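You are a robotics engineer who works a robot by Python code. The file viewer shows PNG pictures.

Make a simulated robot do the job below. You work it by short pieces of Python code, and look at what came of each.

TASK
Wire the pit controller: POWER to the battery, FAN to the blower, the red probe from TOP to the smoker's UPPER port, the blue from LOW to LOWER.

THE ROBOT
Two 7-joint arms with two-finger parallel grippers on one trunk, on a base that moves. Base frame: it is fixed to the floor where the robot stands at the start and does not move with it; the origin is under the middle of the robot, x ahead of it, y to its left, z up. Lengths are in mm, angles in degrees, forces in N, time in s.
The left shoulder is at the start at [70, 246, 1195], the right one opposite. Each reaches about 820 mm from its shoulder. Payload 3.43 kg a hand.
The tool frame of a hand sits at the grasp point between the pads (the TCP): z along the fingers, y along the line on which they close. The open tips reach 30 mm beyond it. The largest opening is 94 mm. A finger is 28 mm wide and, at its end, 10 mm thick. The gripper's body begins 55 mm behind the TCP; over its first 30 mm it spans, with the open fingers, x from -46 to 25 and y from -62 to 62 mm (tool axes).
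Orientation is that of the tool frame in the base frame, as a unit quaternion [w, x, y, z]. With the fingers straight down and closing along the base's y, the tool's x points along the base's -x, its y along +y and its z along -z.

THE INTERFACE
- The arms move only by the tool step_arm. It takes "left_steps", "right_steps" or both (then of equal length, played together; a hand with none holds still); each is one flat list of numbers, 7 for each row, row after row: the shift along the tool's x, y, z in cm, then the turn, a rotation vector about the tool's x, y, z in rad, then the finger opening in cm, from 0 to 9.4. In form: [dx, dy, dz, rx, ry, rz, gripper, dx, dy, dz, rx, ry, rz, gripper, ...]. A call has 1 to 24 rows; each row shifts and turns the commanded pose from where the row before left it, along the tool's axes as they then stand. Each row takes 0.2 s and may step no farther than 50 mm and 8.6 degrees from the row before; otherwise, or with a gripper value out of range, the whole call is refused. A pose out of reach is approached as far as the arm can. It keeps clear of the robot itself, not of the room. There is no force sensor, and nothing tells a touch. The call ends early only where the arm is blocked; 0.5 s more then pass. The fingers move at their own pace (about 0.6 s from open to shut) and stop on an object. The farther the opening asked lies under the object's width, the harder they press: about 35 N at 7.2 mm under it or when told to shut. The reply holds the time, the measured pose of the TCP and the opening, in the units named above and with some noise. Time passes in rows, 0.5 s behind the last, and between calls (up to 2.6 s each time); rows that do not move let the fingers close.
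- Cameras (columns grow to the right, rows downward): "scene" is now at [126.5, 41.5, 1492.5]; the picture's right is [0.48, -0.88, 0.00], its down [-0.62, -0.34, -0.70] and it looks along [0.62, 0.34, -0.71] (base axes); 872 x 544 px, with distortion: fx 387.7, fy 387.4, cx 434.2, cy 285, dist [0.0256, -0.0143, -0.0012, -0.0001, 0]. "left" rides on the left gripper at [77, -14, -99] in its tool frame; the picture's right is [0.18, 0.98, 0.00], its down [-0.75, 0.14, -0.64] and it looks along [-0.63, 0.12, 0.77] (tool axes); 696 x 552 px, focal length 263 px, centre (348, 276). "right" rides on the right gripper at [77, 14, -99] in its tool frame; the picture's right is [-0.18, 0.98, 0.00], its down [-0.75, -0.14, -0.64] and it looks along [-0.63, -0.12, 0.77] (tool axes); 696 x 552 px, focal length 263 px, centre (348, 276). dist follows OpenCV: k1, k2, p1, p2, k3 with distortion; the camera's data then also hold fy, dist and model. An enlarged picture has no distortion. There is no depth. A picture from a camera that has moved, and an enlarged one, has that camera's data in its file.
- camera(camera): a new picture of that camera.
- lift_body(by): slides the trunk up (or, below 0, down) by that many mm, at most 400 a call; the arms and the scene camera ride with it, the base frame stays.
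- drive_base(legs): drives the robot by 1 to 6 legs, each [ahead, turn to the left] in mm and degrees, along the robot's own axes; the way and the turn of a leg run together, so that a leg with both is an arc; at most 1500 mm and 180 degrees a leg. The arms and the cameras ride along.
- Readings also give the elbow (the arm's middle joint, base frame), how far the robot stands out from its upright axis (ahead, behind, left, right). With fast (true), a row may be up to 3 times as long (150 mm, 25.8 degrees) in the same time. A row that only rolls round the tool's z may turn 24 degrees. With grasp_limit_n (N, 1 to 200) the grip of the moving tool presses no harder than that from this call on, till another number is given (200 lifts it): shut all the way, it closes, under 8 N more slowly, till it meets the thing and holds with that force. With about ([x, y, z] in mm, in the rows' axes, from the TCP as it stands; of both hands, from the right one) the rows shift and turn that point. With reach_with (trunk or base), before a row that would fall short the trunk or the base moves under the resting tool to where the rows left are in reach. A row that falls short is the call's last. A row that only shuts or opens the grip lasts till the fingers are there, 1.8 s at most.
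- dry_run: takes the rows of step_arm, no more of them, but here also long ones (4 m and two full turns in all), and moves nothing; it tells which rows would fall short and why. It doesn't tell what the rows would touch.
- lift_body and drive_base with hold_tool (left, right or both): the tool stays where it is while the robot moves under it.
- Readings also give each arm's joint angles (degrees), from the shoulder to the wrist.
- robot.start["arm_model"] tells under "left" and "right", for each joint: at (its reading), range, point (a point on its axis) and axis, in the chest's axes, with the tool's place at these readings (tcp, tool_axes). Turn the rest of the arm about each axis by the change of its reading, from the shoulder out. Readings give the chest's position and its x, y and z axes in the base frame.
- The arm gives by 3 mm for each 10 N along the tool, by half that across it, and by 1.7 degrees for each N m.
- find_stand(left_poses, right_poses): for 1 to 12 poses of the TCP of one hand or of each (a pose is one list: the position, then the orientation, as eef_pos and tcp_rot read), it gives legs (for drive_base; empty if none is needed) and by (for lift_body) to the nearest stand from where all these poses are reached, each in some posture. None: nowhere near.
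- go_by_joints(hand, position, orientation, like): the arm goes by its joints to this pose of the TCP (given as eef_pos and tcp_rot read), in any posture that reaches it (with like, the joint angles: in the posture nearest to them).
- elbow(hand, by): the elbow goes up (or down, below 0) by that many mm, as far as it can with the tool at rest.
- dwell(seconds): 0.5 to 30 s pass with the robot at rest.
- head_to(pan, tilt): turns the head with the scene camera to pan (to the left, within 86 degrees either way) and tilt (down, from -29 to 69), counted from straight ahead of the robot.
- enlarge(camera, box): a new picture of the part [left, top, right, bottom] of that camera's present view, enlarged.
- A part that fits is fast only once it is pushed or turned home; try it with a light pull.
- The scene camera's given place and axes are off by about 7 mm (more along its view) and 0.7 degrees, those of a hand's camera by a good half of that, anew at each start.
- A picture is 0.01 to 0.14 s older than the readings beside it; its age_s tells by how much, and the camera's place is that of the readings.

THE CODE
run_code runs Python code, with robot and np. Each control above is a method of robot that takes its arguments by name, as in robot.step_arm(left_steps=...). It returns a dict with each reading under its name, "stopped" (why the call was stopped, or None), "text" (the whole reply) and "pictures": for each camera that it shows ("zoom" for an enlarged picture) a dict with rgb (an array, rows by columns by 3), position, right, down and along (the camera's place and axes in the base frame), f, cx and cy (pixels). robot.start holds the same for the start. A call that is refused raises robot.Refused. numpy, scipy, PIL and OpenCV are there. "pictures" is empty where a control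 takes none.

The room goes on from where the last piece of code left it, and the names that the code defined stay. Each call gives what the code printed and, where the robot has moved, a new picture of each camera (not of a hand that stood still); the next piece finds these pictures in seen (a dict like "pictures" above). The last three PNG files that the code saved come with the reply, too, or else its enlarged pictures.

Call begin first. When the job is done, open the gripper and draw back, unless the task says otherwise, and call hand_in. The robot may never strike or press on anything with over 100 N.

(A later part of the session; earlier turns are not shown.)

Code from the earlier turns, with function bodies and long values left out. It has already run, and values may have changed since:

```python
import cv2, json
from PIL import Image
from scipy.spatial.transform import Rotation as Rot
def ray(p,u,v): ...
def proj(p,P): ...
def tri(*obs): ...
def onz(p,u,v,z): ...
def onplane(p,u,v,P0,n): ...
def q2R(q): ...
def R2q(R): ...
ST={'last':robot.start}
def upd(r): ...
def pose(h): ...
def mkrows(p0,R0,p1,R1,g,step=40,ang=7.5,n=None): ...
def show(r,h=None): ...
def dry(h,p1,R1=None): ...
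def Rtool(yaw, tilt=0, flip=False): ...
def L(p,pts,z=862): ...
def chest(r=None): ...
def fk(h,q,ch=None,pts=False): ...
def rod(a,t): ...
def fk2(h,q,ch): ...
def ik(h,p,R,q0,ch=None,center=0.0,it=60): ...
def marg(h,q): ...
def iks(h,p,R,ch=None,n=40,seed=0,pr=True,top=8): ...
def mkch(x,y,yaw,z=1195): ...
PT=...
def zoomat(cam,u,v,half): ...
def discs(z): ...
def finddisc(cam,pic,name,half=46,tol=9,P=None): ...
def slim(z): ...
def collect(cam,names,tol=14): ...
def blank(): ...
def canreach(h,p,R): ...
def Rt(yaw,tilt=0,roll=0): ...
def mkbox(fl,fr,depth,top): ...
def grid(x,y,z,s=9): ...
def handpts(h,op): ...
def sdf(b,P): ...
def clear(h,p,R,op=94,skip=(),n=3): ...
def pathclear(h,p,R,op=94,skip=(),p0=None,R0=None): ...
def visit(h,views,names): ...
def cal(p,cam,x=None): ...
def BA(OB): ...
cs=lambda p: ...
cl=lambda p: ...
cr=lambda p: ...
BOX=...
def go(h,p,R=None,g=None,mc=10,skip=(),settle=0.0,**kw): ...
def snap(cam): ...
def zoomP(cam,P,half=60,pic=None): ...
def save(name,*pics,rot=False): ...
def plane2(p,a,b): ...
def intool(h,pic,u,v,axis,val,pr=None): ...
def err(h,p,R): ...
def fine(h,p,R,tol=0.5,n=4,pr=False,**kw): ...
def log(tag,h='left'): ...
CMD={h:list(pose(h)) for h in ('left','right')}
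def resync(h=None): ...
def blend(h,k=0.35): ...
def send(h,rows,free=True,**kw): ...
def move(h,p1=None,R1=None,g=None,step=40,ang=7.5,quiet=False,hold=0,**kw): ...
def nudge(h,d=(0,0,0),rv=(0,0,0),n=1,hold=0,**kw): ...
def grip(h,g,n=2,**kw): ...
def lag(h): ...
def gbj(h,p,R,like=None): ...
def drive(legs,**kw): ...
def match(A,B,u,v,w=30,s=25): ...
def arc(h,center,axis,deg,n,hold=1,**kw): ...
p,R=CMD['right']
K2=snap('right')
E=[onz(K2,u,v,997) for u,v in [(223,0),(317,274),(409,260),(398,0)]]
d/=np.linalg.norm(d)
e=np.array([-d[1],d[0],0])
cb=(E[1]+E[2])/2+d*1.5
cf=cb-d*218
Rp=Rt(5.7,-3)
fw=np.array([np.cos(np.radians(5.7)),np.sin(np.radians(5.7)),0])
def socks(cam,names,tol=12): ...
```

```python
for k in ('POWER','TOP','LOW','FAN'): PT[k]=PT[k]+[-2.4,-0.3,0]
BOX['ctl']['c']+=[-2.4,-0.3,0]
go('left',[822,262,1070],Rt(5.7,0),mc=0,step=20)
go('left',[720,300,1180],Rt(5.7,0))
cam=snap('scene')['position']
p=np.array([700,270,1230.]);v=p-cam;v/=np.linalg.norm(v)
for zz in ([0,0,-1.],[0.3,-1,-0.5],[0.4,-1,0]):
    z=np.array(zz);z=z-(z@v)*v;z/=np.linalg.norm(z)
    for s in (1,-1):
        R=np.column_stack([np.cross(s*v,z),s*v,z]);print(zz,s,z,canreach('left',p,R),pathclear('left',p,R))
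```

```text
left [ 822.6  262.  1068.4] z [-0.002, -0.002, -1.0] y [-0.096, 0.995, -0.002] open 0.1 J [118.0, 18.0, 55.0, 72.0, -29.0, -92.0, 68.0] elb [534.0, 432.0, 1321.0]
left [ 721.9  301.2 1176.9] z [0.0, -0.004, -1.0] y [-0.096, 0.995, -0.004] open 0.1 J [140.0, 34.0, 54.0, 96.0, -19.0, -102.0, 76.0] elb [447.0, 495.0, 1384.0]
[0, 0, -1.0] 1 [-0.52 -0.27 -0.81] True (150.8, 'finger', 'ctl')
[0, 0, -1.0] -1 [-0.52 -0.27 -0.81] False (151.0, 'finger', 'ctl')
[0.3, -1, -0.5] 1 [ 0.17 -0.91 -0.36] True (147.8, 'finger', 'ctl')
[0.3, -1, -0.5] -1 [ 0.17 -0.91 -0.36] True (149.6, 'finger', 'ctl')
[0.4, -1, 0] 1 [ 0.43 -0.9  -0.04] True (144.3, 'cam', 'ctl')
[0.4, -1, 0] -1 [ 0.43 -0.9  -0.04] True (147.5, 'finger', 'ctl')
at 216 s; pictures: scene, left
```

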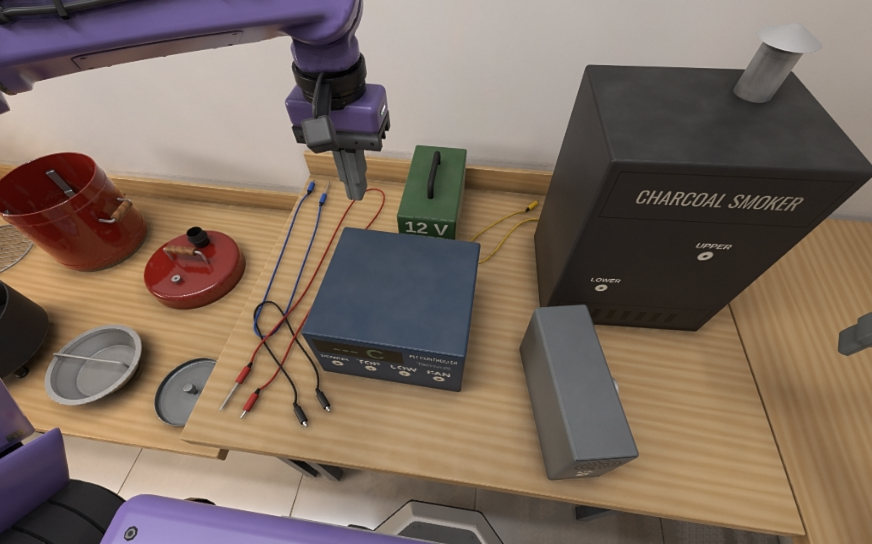

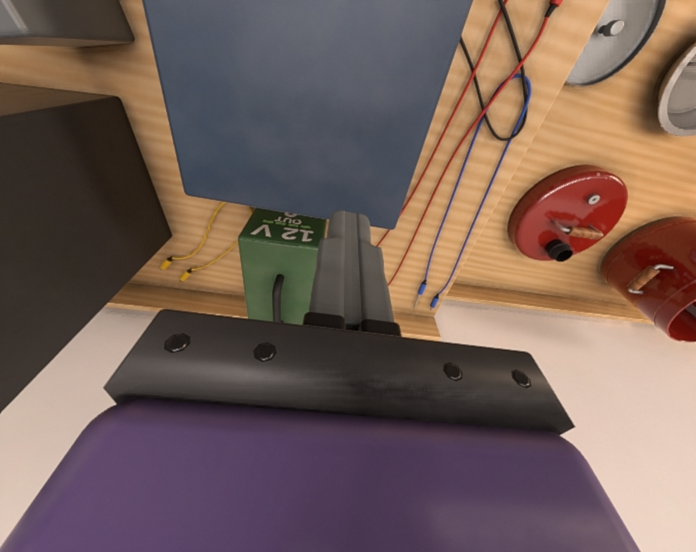

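```python
z=np.array([0.3,-1,-0.5]);z=z-(z@v)*v;z/=np.linalg.norm(z);R=np.column_stack([np.cross(v,z),v,z])
go('left',[720,200,1210],R,settle=1)
p,R=pose('left')
H1=zoomP('scene',p+R@[15,0,-55],105)
def ortho(pic,P0,ax,ay,xr,yr,s=4,gridstep=10,name='o.png'):
    xs=np.arange(xr[0],xr[1],1/s);ys=np.arange(yr[0],yr[1],1/s);X,Yy=np.meshgrid(xs,ys)
    W=np.array(P0)+X[...,None]*ax+Yy[...,None]*ay-pic['position']
    zz=W@pic['along'];U=pic['cx']+pic['f']*(W@pic['right'])/zz;V=pic['cy']+pic.get('fy',pic['f'])*(W@pic['down'])/zz
    im=cv2.remap(pic['rgb'],U.astype(np.float32),V.astype(np.float32),cv2.INTER_CUBIC)
    if gridstep:
        ov=im.copy()
        for x in np.arange(np.ceil(xr[0]/gridstep)*gridstep,xr[1],gridstep):
            i=int(round((x-xr[0])*s));cv2.line(ov,(i,0),(i,im.shape[0]),(0,255,255) if x else (255,0,0),1)
        for y in np.arange(np.ceil(yr[0]/gridstep)*gridstep,yr[1],gridstep):
            i=int(round((y-yr[0])*s));cv2.line(ov,(0,i),(im.shape[1],i),(0,255,255) if y else (255,0,0),1)
        im=cv2.addWeighted(im,0.7,ov,0.3,0)
        for x in np.arange(np.ceil(xr[0]/gridstep)*gridstep,xr[1],gridstep): cv2.putText(im,f'{x:.0f}',(int((x-xr[0])*s)+1,10),0,0.35,(255,255,255))
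        for y in np.arange(np.ceil(yr[0]/gridstep)*gridstep,yr[1],gridstep): cv2.putText(im,f'{y:.0f}',(0,int((y-yr[0])*s)-1),0,0.35,(255,255,255))
    if name: Image.fromarray(im).save(name)
    return im
ortho(H1,p-R[:,1]*10,R[:,0],R[:,2],(-70,130),(-160,40));
```

```text
left [ 720.6  199.  1208.7] z [0.175, -0.912, -0.37] y [0.721, 0.375, -0.583] open 0.1 J [105.0, 59.0, 86.0, 110.0, -16.0, -50.0, -3.0] elb [430.0, 582.0, 1241.0]
at 220 s; pictures: scene, left, o.png
```

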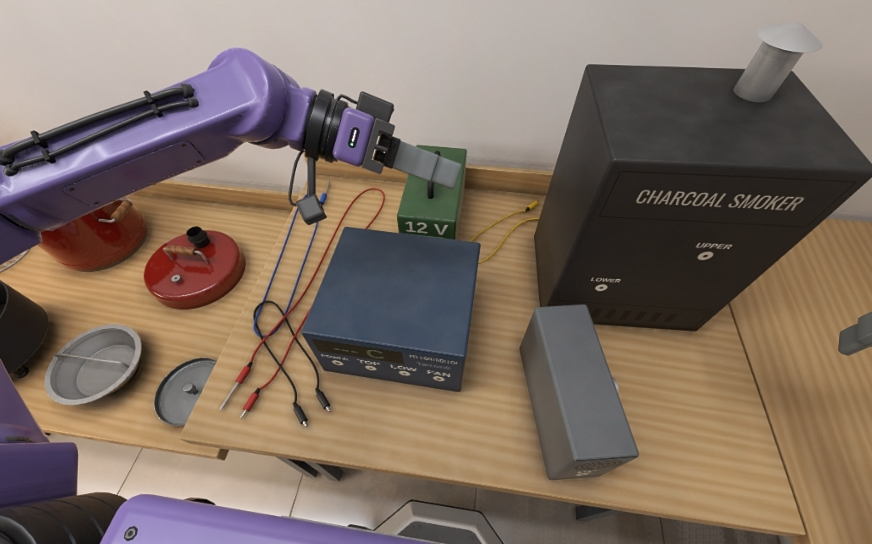

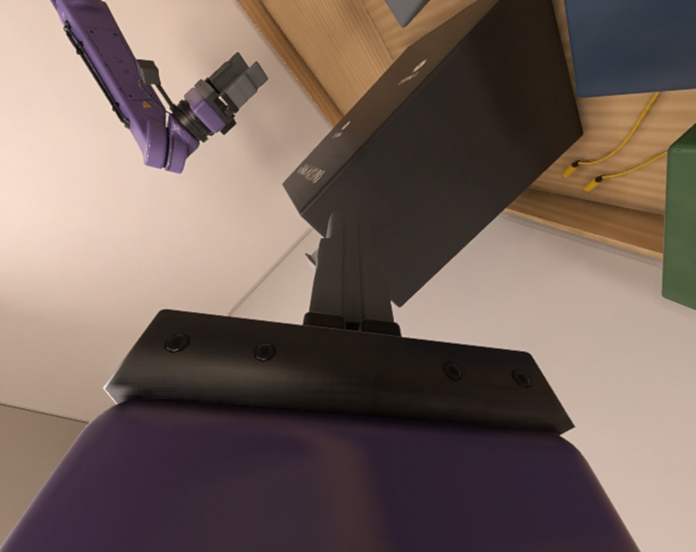

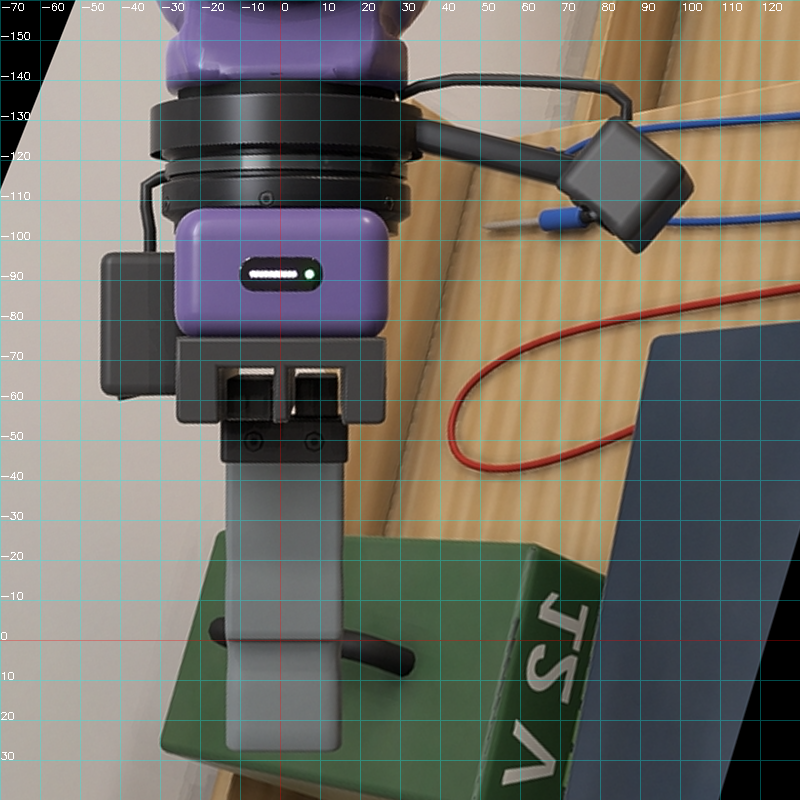

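```python
def handpts(h,op):
    s=-1 if h=='left' else 1;o=op/2;P={}
    f=[]
    for sg in (1,-1):
        for G in (grid((-14,14),(o,o+10),(0,29)),grid((-15,15),(o,o+17),(-55,0))):
            G=G.copy();G[:,1]*=sg;f.append(G)
    P['finger']=np.vstack(f)
    P['body']=np.vstack([grid((-26,26),(-62,62),(-108,-55)),grid((-46,-26),(-35,35),(-98,-59)),grid((-36,36),(-36,36),(-140,-108),14),grid((-46,46),(-46,46),(-235,-140),16)])
    c=np.array([77,14*s,-99.]);r_=np.array([0.18*-s,0.98,0]);al=np.array([-0.63,-0.12*s,0.77]);dn=np.cross(al,r_)
    G=grid((-15,15),(-14,14),(-30,-2));P['cam']=c+G[:,:1]*r_+G[:,1:2]*dn+G[:,2:]*al
    return P
go('left',[680,420,1150],Rt(0,0))
go('left',[640,450,1010],Rt(0,-20),g=9.4,settle=1)
C1=snap('left');C1z=zoomP('left',[600,450,860],170,C1)
ortho(C1z,[0,0,861],np.array([0,-1.,0]),np.array([-1.,0,0]),(-560,-300),(-740,-450),s=3,gridstep=20);
```

```text
left [ 679.2  418.3 1151. ] z [0.002, 0.0, -1.0] y [0.0, 1.0, 0.0] open 0.1 J [138.0, 59.0, 56.0, 106.0, -29.0, -113.0, 71.0] elb [385.0, 580.0, 1314.0]
left [ 638.4  447.6 1008.3] z [-0.343, 0.0, -0.939] y [0.002, 1.0, -0.0] open 93.5 J [123.0, 60.0, 48.0, 105.0, -31.0, -112.0, 65.0] elb [409.0, 586.0, 1273.0]
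at 226 s; pictures: scene, left, o.png
```

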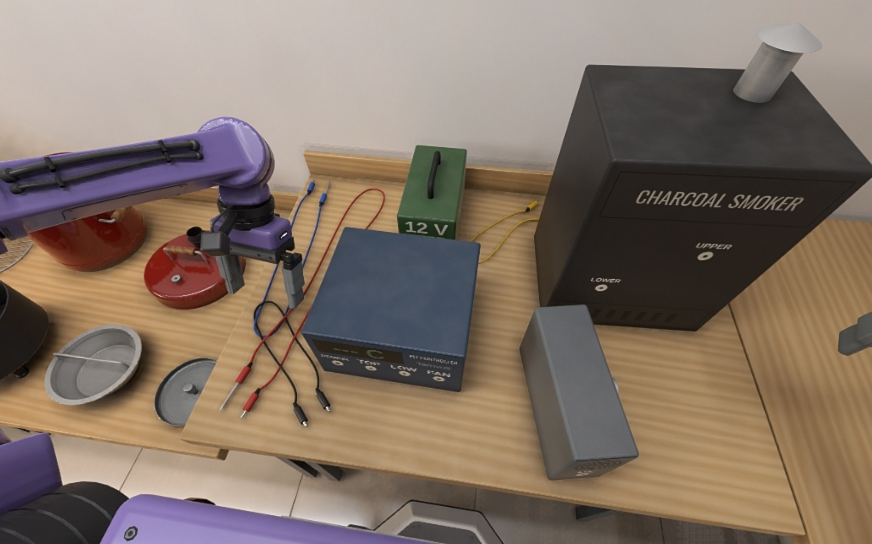

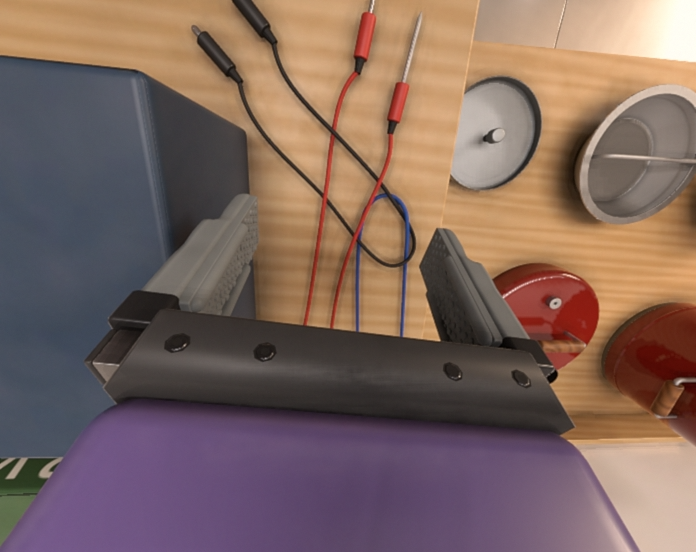

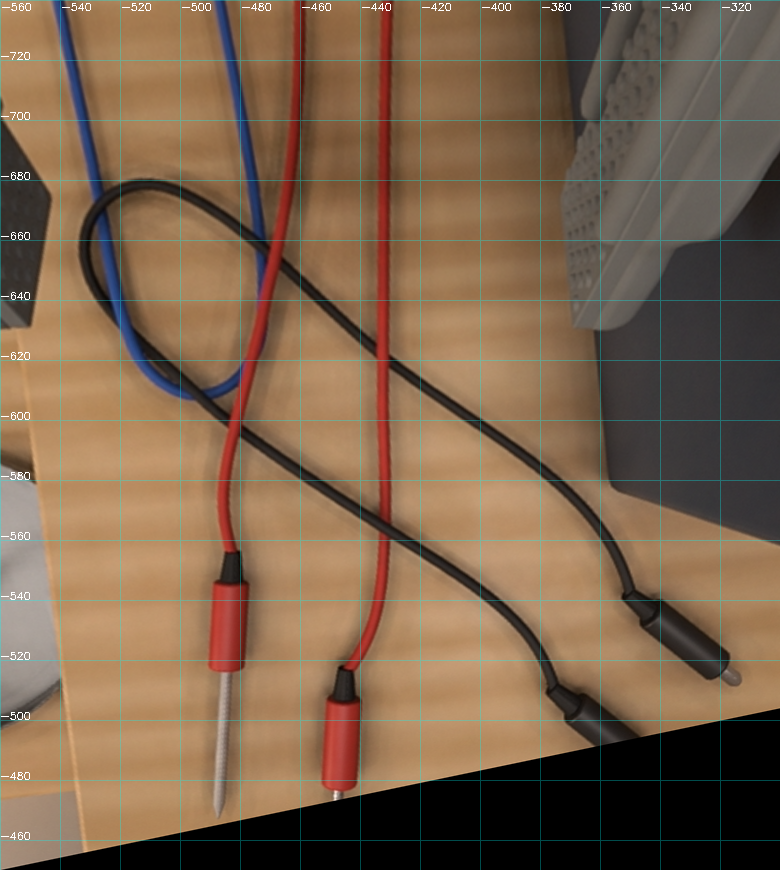

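```python
def pathok(h,poses,q=None,ch=None,pr=True):
    ch=ch or chest();q=np.array(ST['last'][h+'_joint angles'] if q is None else q,float);p0,R0,_,_=fk2(h,q,ch);m=99
    for p,R in poses:
        rv=Rot.from_matrix(R0.T@R).as_rotvec();p=np.array(p,float)
        for s in np.linspace(0.1,1,10):
            q,e=ik(h,p0+s*(p-p0),R0@Rot.from_rotvec(rv*s).as_matrix(),q,ch);m=min(m,marg(h,q))
            if e>1:
                if pr:print('fail at',p,s,np.round(q))
                return False
        p0,R0=p,R
        if pr:print(p,np.round(q).tolist(),round(marg(h,q)))
    return True
c=chest()[0]
for dx in (0,-80,-140):
    print(dx);pathok('left',[([600+dx,420,1080],Rt(-65,5)),([505,365,1000],Rt(-130,11)),([502,362,890],Rt(-130,11)),([600,420,1380],Rt(-90,11))],ch=mkch(c[0]+dx,c[1]+dx*0.115,6.7,c[2]))
```

```text
0
[ 600.  420. 1080.] [129.0, 82.0, 63.0, 128.0, -40.0, -112.0, 10.0] 16
fail at [ 505.  365. 1000.] 0.9 [ 121.   91.   58.  143.  -47. -106.  -43.]
-80
[ 520.  420. 1080.] [129.0, 84.0, 63.0, 128.0, -40.0, -113.0, 9.0] 16
[ 505.  365. 1000.] [115.0, 76.0, 61.0, 129.0, -47.0, -99.0, -56.0] 15
[502. 362. 890.] [101.0, 71.0, 56.0, 125.0, -67.0, -80.0, -64.0] 19
[ 600.  420. 1380.] [152.0, 41.0, 56.0, 68.0, 21.0, -151.0, -7.0] 13
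-140
[ 460.  420. 1080.] [129.0, 85.0, 63.0, 127.0, -40.0, -114.0, 8.0] 17
[ 505.  365. 1000.] [111.0, 66.0, 64.0, 115.0, -44.0, -97.0, -62.0] 29
[502. 362. 890.] [98.0, 63.0, 61.0, 112.0, -61.0, -80.0, -69.0] 32
[ 600.  420. 1380.] [143.0, 29.0, 53.0, 46.0, 25.0, -155.0, -14.0] 9
at 226 s; pictures: none, as the robot has not moved
```

```python
go('left',[640,450,1080],Rt(-20,0))
drive([[-110,0]])
go('left',[520,400,1050],Rt(-70,5))
go('left',[503,363,960],Rt(-130,11),g=5.0,settle=1)
D1=snap('left');D1z=zoomP('left',[505,350,865],70,D1)
ortho(D1z,[0,0,865],np.array([0,-1.,0]),np.array([-1.,0,0]),(-400,-300),(-560,-460),s=7,gridstep=10);
```

```text
left [ 640.3  450.9 1079.7] z [-0.005, 0.005, -1.0] y [0.341, 0.94, 0.003] open 93.5 J [131.0, 74.0, 57.0, 117.0, -41.0, -112.0, 50.0] elb [348.0, 608.0, 1254.0]
base [144.4, 63.9, 6.8] None
left [ 534.1  438.1 1080.2] z [-0.003, 0.005, -1.0] y [0.341, 0.94, 0.003] open 93.5 J [131.0, 74.0, 57.0, 118.0, -41.0, -111.0, 50.0] elb [245.0, 600.0, 1256.0]
right [ 551.6 -343.6 1131.7] z [0.086, -0.021, -0.996] y [0.256, 0.967, 0.001] open 94.2 J [97.0, 102.0, 105.0, 121.0, -34.0, -134.0, 91.0] elb [243.0, -461.0, 1207.0]
left [ 520.3  399.4 1050.7] z [0.035, -0.083, -0.996] y [0.94, 0.342, 0.004] open 93.5 J [125.0, 77.0, 61.0, 124.0, -46.0, -103.0, 1.0] elb [237.0, 605.0, 1235.0]
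Traceback (most recent call last):
  File "code55", line 5, in <module>
    go('left',[503,363,960],Rt(-130,11),g=5.0,settle=1)
    ~~^^^^^^^^^^^^^^^^^^^^^^^^^^^^^^^^^^^^^^^^^^^^^^^^^
  File "code29", line 5, in go
    if c[0]<mc: raise Exception(f'too near {c}')
                ^^^^^^^^^^^^^^^^^^^^^^^^^^^^^^^^
Exception: too near (4.8, 'finger', 'ctl')
at 232 s; pictures: scene, right, left
```

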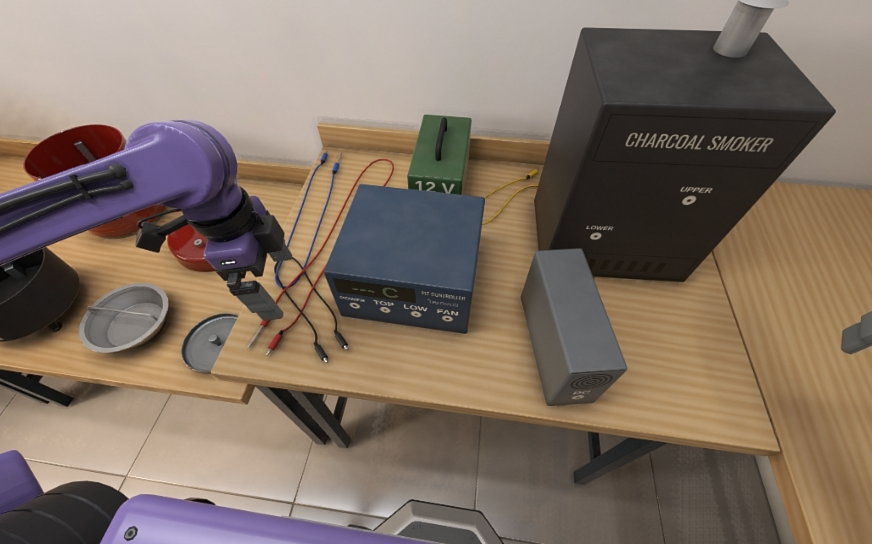

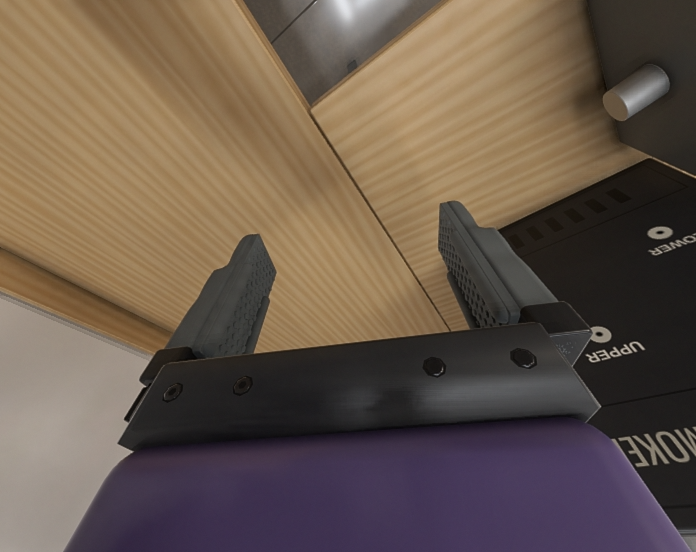

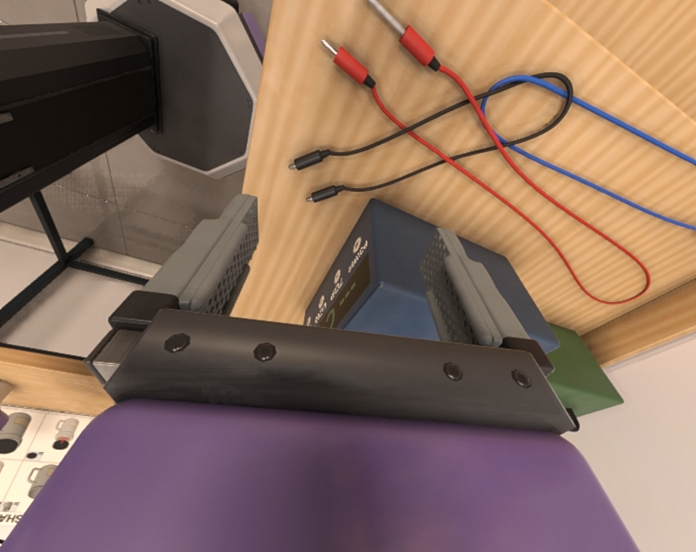

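```python
grip('left',3.4,1)
print(clear('left',[501,361,888],Rt(-130,11),34))
go('left',[500,366,1040],Rt(-130,11))
go('left',[500,363,940],Rt(-130,11),settle=1,mc=5)
D1=snap('left');D1z=zoomP('left',[505,350,865],80,D1)
ortho(D1z,[0,0,865],np.array([0,-1.,0]),np.array([-1.,0,0]),(-400,-300),(-560,-460),s=7,gridstep=10);
```

```text
opening 34.2
[(-2.1, 'finger', 'table'), (-0.3, 'body', 'ctl'), (32.6, 'finger', 'ctl')]
left [ 499.8  363.1 1040.6] z [-0.129, -0.143, -0.981] y [0.766, -0.643, -0.006] open 34.2 J [118.0, 72.0, 66.0, 124.0, -37.0, -106.0, -54.0] elb [256.0, 597.0, 1236.0]
Traceback (most recent call last):
  File "code56", line 5, in <module>
    go('left',[500,363,940],Rt(-130,11),settle=1,mc=5)
    ~~^^^^^^^^^^^^^^^^^^^^^^^^^^^^^^^^^^^^^^^^^^^^^^^^
  File "code29", line 5, in go
    if c[0]<mc: raise Exception(f'too near {c}')
                ^^^^^^^^^^^^^^^^^^^^^^^^^^^^^^^^
Exception: too near (4.2, 'body', 'ctl')
at 235 s; pictures: scene, left
```

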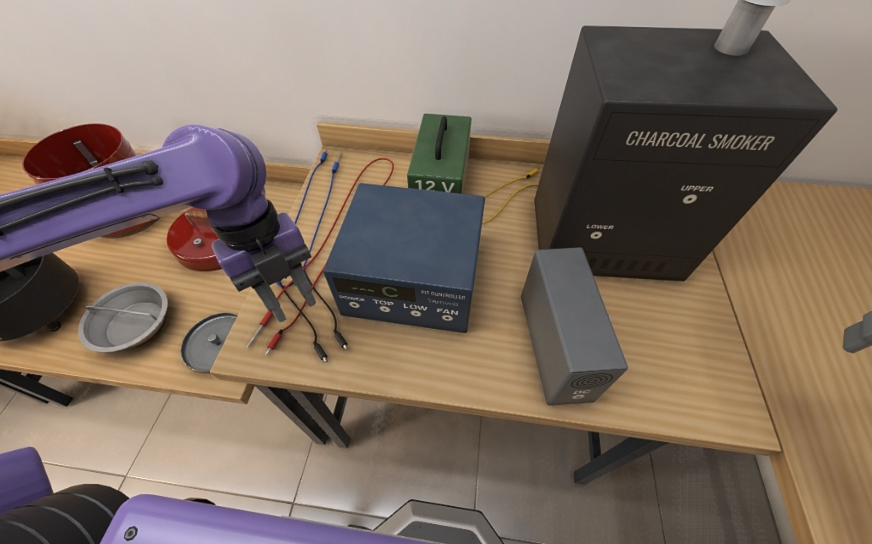

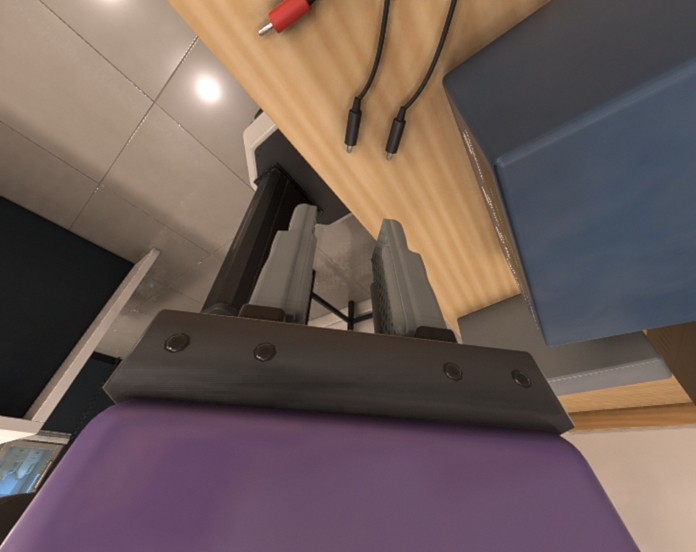

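```python
D0=snap('left');D0z=zoomP('left',[505,350,865],60,D0)
print(clear('left',[497,357,891],Rt(-130,-8),34))
go('left',[493,353,935],Rt(-130,-8),settle=1,mc=8)
D1=snap('left');D1z=zoomP('left',[505,350,865],90,D1)
a=ortho(D0z,[0,0,865],np.array([0,-1.,0]),np.array([-1.,0,0]),(-390,-310),(-550,-470),s=7,gridstep=10)
b=ortho(D1z,[0,0,865],np.array([0,-1.,0]),np.array([-1.,0,0]),(-390,-310),(-550,-470),s=7,gridstep=10)
Image.fromarray(np.hstack([a,b])).save('o.png')
```

```text
[(1.3, 'finger', 'table'), (21.6, 'body', 'ctl'), (43.6, 'finger', 'ctl')]
left [493.7 352.3 936.3] z [0.092, 0.104, -0.99] y [0.764, -0.646, 0.003] open 34.2 J [106.0, 68.0, 59.0, 134.0, -77.0, -92.0, -42.0] elb [281.0, 592.0, 1214.0]
at 237 s; pictures: scene, left, o.png
```

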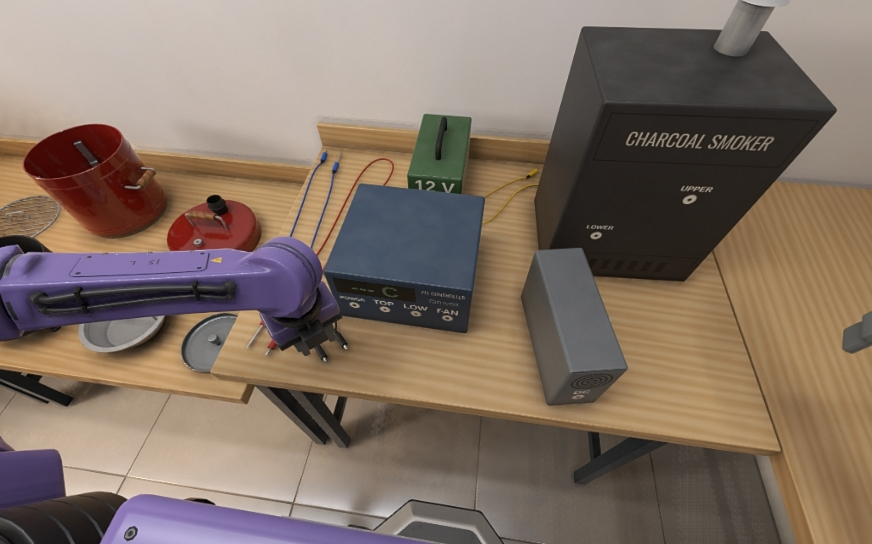

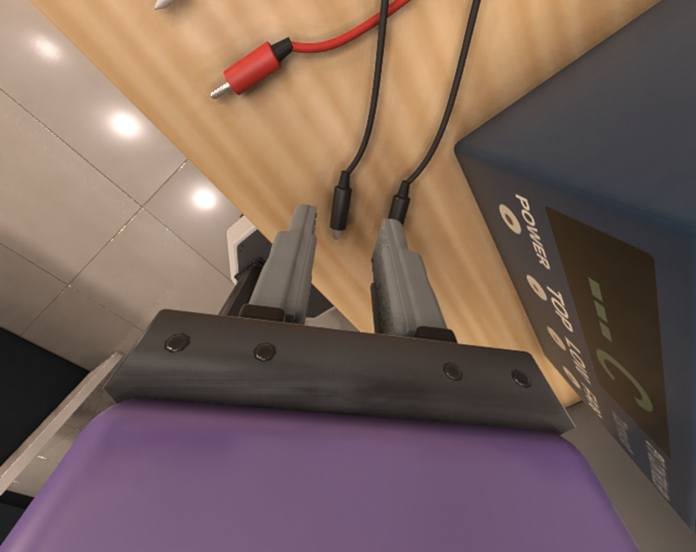

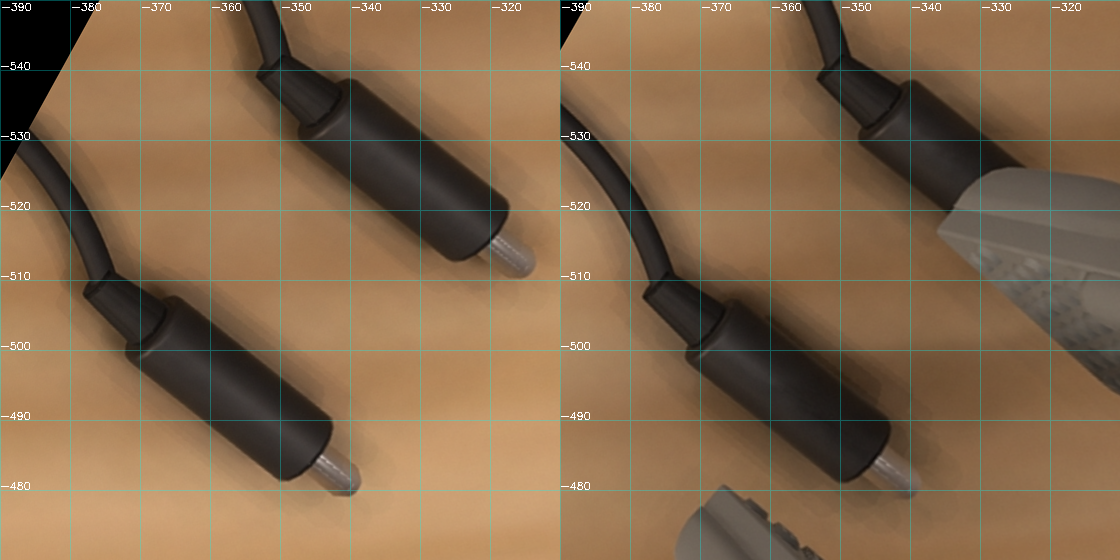

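```python
Rg=Rt(-128.5,-8);pc=np.array([494.5,357.5,865]);pg=pc-Rg[:,2]*25
move('left',pg+[0,0,12],Rg,step=12,hold=1)
move('left',pg+[0,0,4],Rg,step=4,hold=2);lag('left')
for i in range(7):
    nudge('left',(0,0,-1.5),hold=2,free=False);l=lag('left')
    if l[2]<-3:break
p,R=pose('left');print('low corner for tip 30:',min((p+R@[x,y,30])[2] for x in (-14,14) for y in (-22,22)))
```

```text
left [494.1 353.9 900.6] z [0.086, 0.108, -0.991] y [0.781, -0.625, -0.0] open 34.2 J [102.0, 66.0, 57.0, 132.0, -84.0, -87.0, -41.0] elb [293.0, 589.0, 1210.0]
left [493.3 355.1 894.5] z [0.086, 0.108, -0.991] y [0.781, -0.625, -0.0] open 34.2 J [101.0, 66.0, 56.0, 131.0, -85.0, -86.0, -41.0] elb [295.0, 588.0, 1208.0]
pos [493.3 355.1 894.5] lag [-0.63 -0.21 -0.48] [ 0.04 -0.05  0.11] open 34.2
pos [492.2 354.5 891.4] lag [0.47 0.39 1.12] [-0.01  0.05  0.11] open 34.2
pos [492.  354.5 891. ] lag [0.67 0.39 0.02] [-0.01  0.05  0.11] open 33.9
pos [492.  354.5 891. ] lag [ 0.67  0.39 -1.48] [-0.21  0.21  0.11] open 33.9
pos [492.  354.5 891. ] lag [ 0.67  0.39 -2.98] [-0.31  0.16  0.1 ] open 33.9
pos [492.  354.5 891. ] lag [ 0.67  0.39 -4.48] [-0.31  0.16  0.1 ] open 33.9
low corner for tip 30: 859.2615446456962
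at 243 s; pictures: scene, left
```

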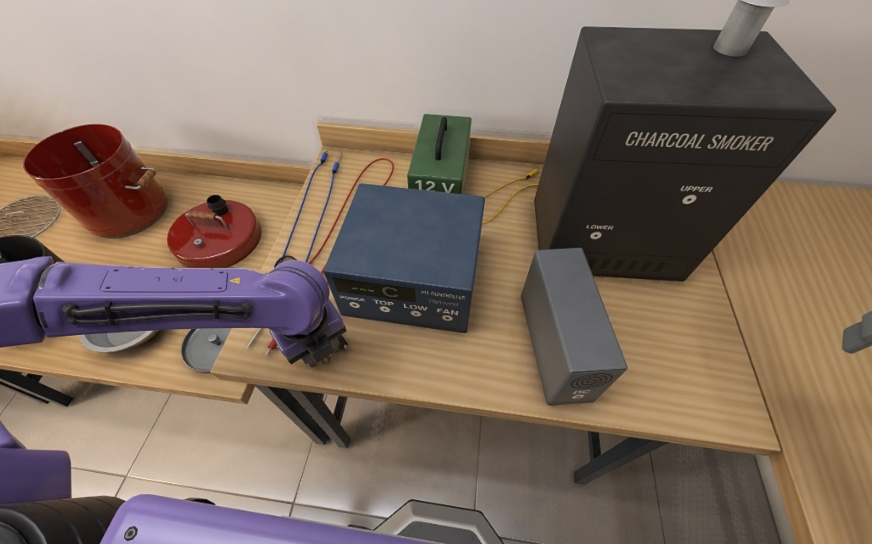

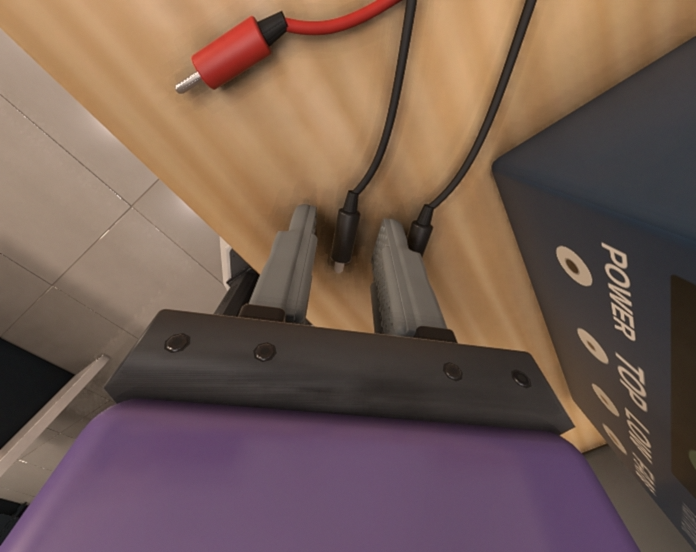

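```python
ZT=859.3
nudge('left',(0,0,5),hold=2,free=False);lag('left')
grip('left',0,3);lag('left')
nudge('left',(0,0,40),n=4,hold=2);lag('left')
E1=snap('left');E1z=zoomP('left',pose('left')[0]+pose('left')[1][:,2]*25,60,E1)
```

```text
pos [491.8 353.  891.7] lag [ 0.87  1.89 -0.18] [-0.01  0.05  0.11] open 33.9
opening 10.6
pos [491.8 352.9 891.7] lag [ 0.87  1.99 -0.18] [-0.14  0.13 -0.4 ] open 10.6
pos [492.9 353.8 930.5] lag [-0.15  0.71  0.66] [-0.06  0.02 -0.2 ] open 10.6
at 246 s; pictures: scene, left, 455_zoom.png
```

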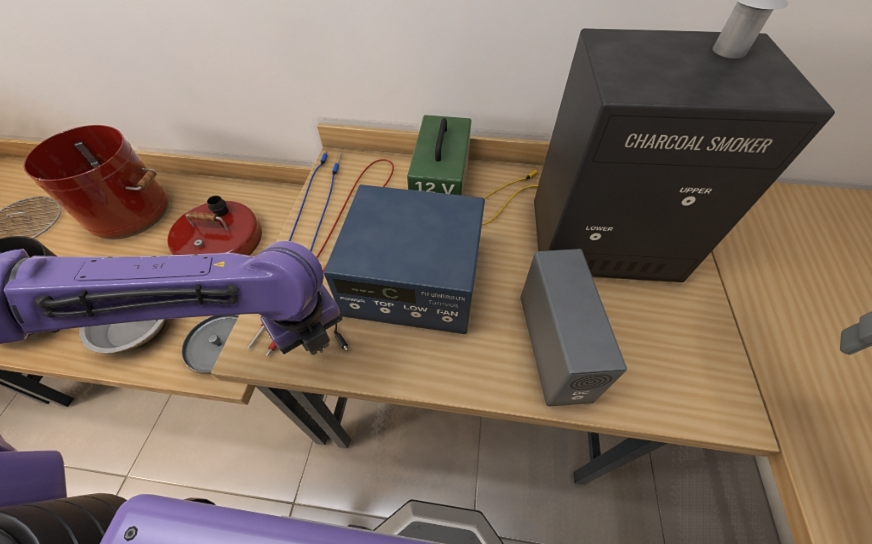

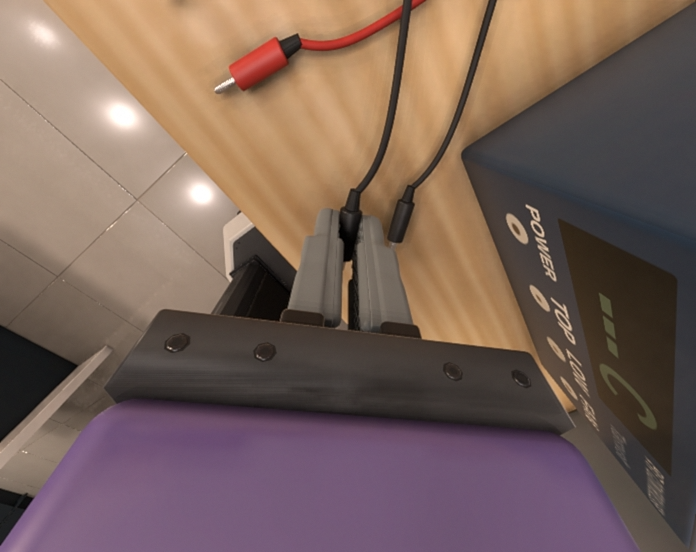

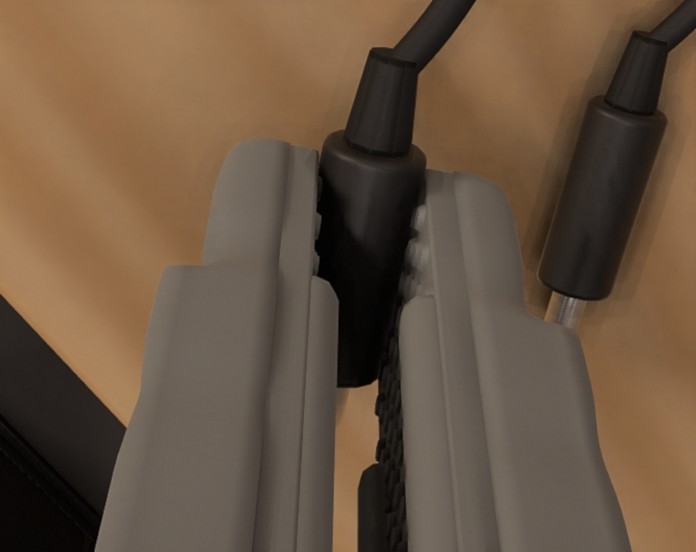

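```python
def tipz(p,R,op=12): return min((np.array(p)+R@[x,y,30])[2] for x in (-14,14) for y in (-op/2-10,op/2+10))
go('left',[495,385,1075],Rt(-128.5,-8),mc=5,step=25)
Rg=Rt(-85,-8)
go('left',[600,400,1075],Rt(-100,-8),step=25)
go('left',[680,255,1060],Rg,step=25,settle=0.6)
def touchdown(h,n=10,s=1.5,lim=2.6):
    last=None
    for i in range(n):
        nudge(h,(0,0,-s),hold=2,free=False);p,R=pose(h);l=CMD[h][0]-p
        if l[2]<-lim and last is not None and abs(p[2]-last)<0.35:break
        last=p[2]
    print('touch',p,'tipz',round(tipz(p,R,ST['last'][h+'_opening']),2),'lag',l);return l
move('left',[680,255,997+31.7+5],Rg,step=8,hold=1)
l=touchdown('left')
```

```text
left [ 494.   383.7 1072.7] z [0.088, 0.107, -0.99] y [0.782, -0.623, 0.002] open 10.6 J [123.0, 75.0, 68.0, 133.0, -47.0, -115.0, -41.0] elb [242.0, 601.0, 1238.0]
left [ 598.   401.1 1078.1] z [0.025, 0.135, -0.991] y [0.985, -0.174, 0.001] open 10.6 J [122.0, 57.0, 64.0, 107.0, -45.0, -110.0, -25.0] elb [316.0, 563.0, 1280.0]
left [ 680.1  255.2 1059.7] z [-0.009, 0.144, -0.99] y [0.996, 0.088, 0.003] open 10.6 J [115.0, 24.0, 64.0, 82.0, -38.0, -103.0, -8.0] elb [427.0, 441.0, 1299.0]
left [ 679.4  253.8 1032.8] z [-0.009, 0.144, -0.99] y [0.996, 0.088, 0.003] open 10.6 J [112.0, 24.0, 65.0, 83.0, -42.0, -101.0, -8.0] elb [433.0, 443.0, 1286.0]
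touch [ 679.2  255.1 1032.4] tipz 1000.64 lag [ 0.59 -0.52 -3.52]
at 258 s; pictures: scene, left
```

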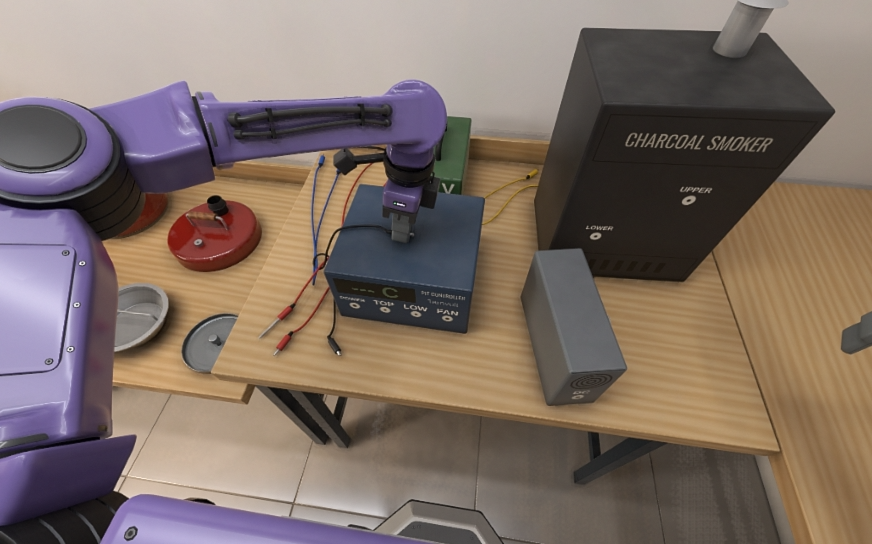

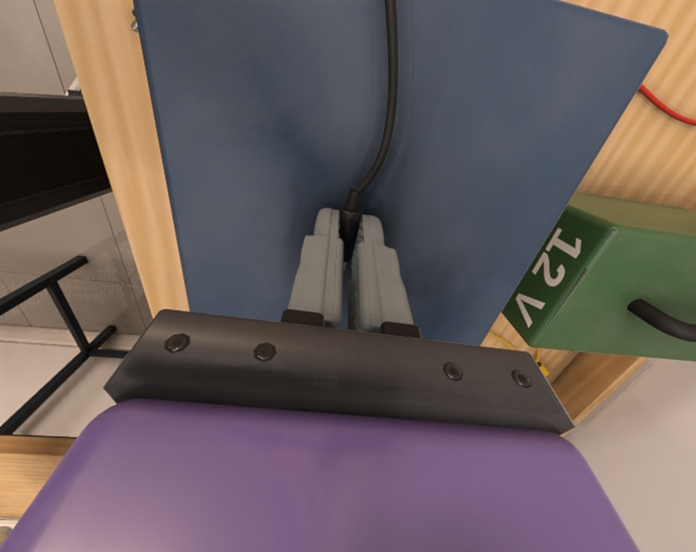

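```python
BOX['ctl']=mkbox((575.6,355),(597.4,121),215.5,1000.3)
nudge('left',(0,0,3.5),hold=1,free=False)
grip('left',2.6,2)
nudge('left',(0,0,60),n=3)
F0=snap('left')
go('left',[640,470,1080],Rt(-70,10),g=9.4)
go('left',[620,470,990],Rt(-60,10),settle=0.8)
F1=snap('left');F2=zoomP('scene',[610,410,880],75)
save('a.png',F2)
```

```text
opening 25.4
left [ 641.9  470.4 1079.4] z [0.059, -0.163, -0.985] y [0.94, 0.34, -0.0] open 93.9 J [117.0, 62.0, 66.0, 89.0, -38.0, -102.0, -21.0] elb [303.0, 581.0, 1260.0]
left [620.2 470.1 993. ] z [0.085, -0.155, -0.984] y [0.868, 0.496, -0.003] open 93.9 J [110.0, 67.0, 63.0, 98.0, -51.0, -87.0, -15.0] elb [284.0, 590.0, 1231.0]
at 267 s; pictures: scene, left, a.png
```

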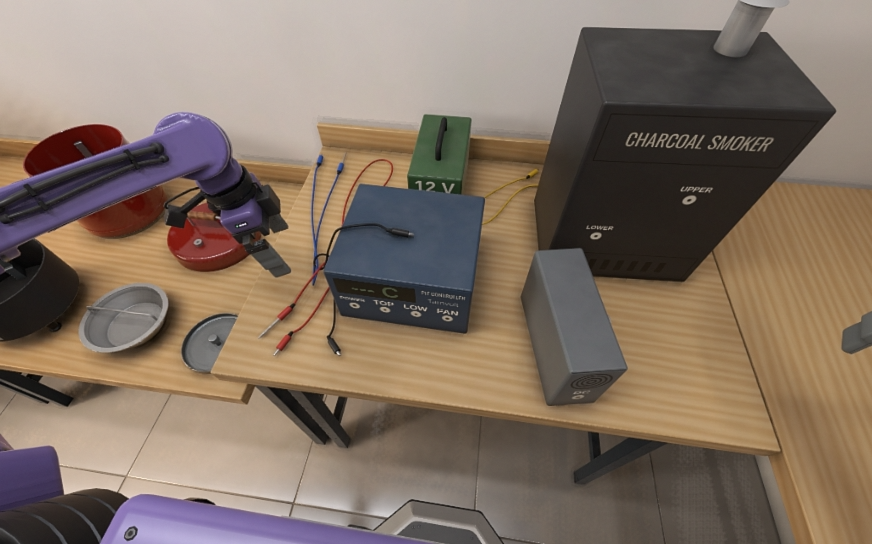

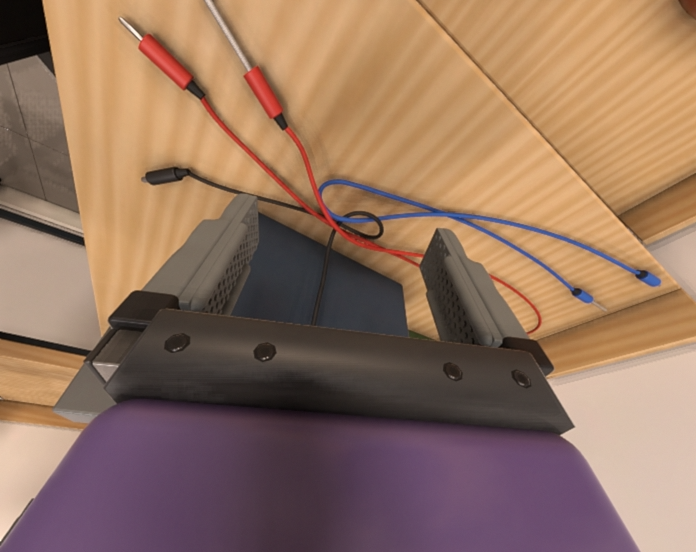

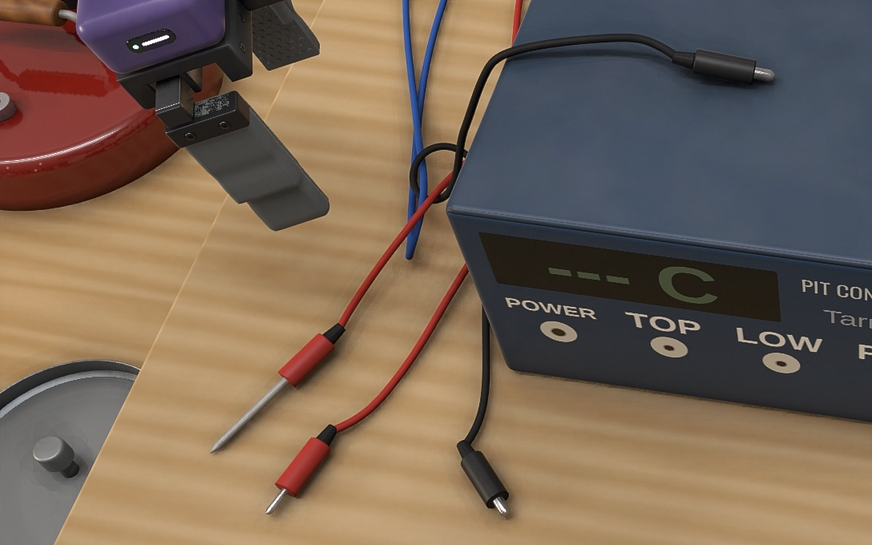

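```python
F3=cl(robot.enlarge(camera='left',box=[285,160,425,271])['pictures']['zoom'])
go('left',[640,450,1040],Rt(-15,-15,-15),settle=0.8)
F4=snap('left');F5=zoomP('left',[665,400,880],70,F4)
```

```text
left [ 639.4  449.9 1039.2] z [-0.314, -0.174, -0.933] y [0.252, 0.933, -0.258] open 93.9 J [116.0, 44.0, 52.0, 72.0, -14.0, -115.0, 32.0] elb [368.0, 525.0, 1278.0]
at 270 s; pictures: scene, left, 477_zoom.png, 481_zoom.png
```

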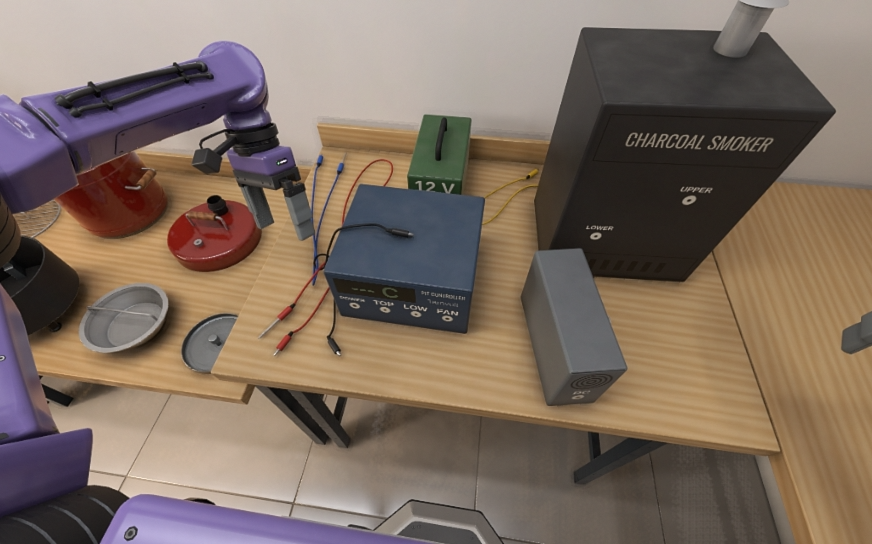

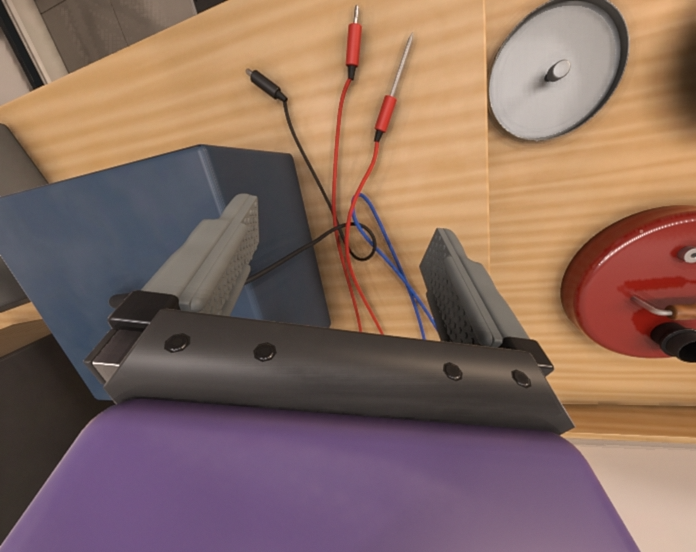

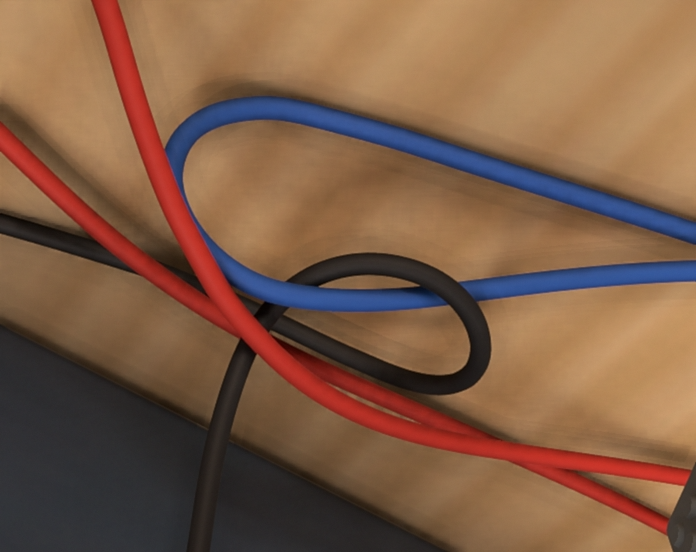

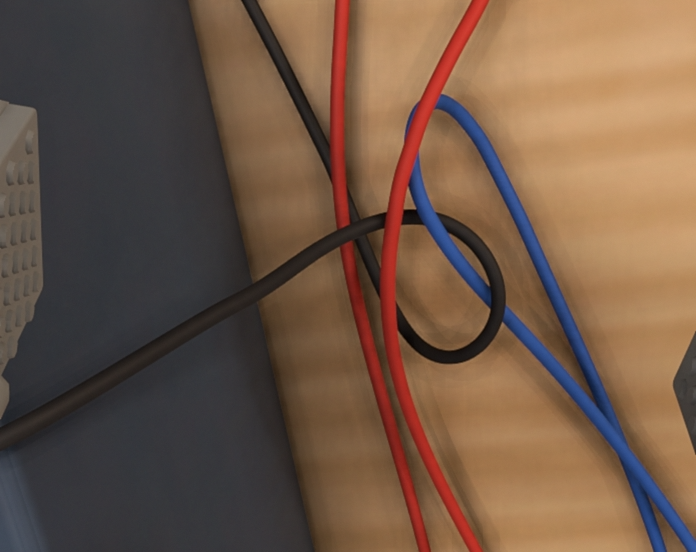

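```python
def look(h,P,half=70,rng=40,s=7,name='o.png',pic=None):
    P=np.array(P,float);pic=pic or snap(h);z=zoomP(h,P,half,pic)
    x0=round(P[0],-1);y0=round(P[1],-1)
    im=ortho(z,[0,0,P[2]],np.array([0,-1.,0]),np.array([-1.,0,0]),(-y0-rng,-y0+rng),(-x0-rng,-x0+rng),s=s,gridstep=10 if rng<70 else 20,name=name)
    return im
go('left',[650,400,1090],Rt(-50,5),g=3.4)
go('left',[679,262,1085],Rt(-85,10),settle=0.8)
look('left',[679,258,1005.8]);
```

```text
left [ 649.1  399.3 1089.7] z [0.057, -0.068, -0.996] y [0.763, 0.646, -0.001] open 33.8 J [120.0, 53.0, 64.0, 94.0, -40.0, -100.0, 10.0] elb [331.0, 553.0, 1284.0]
left [ 680.   261.4 1085.4] z [0.013, -0.174, -0.985] y [0.996, 0.086, -0.002] open 33.8 J [111.0, 35.0, 73.0, 85.0, -36.0, -97.0, -16.0] elb [408.0, 491.0, 1278.0]
at 274 s; pictures: scene, left, o.png
```

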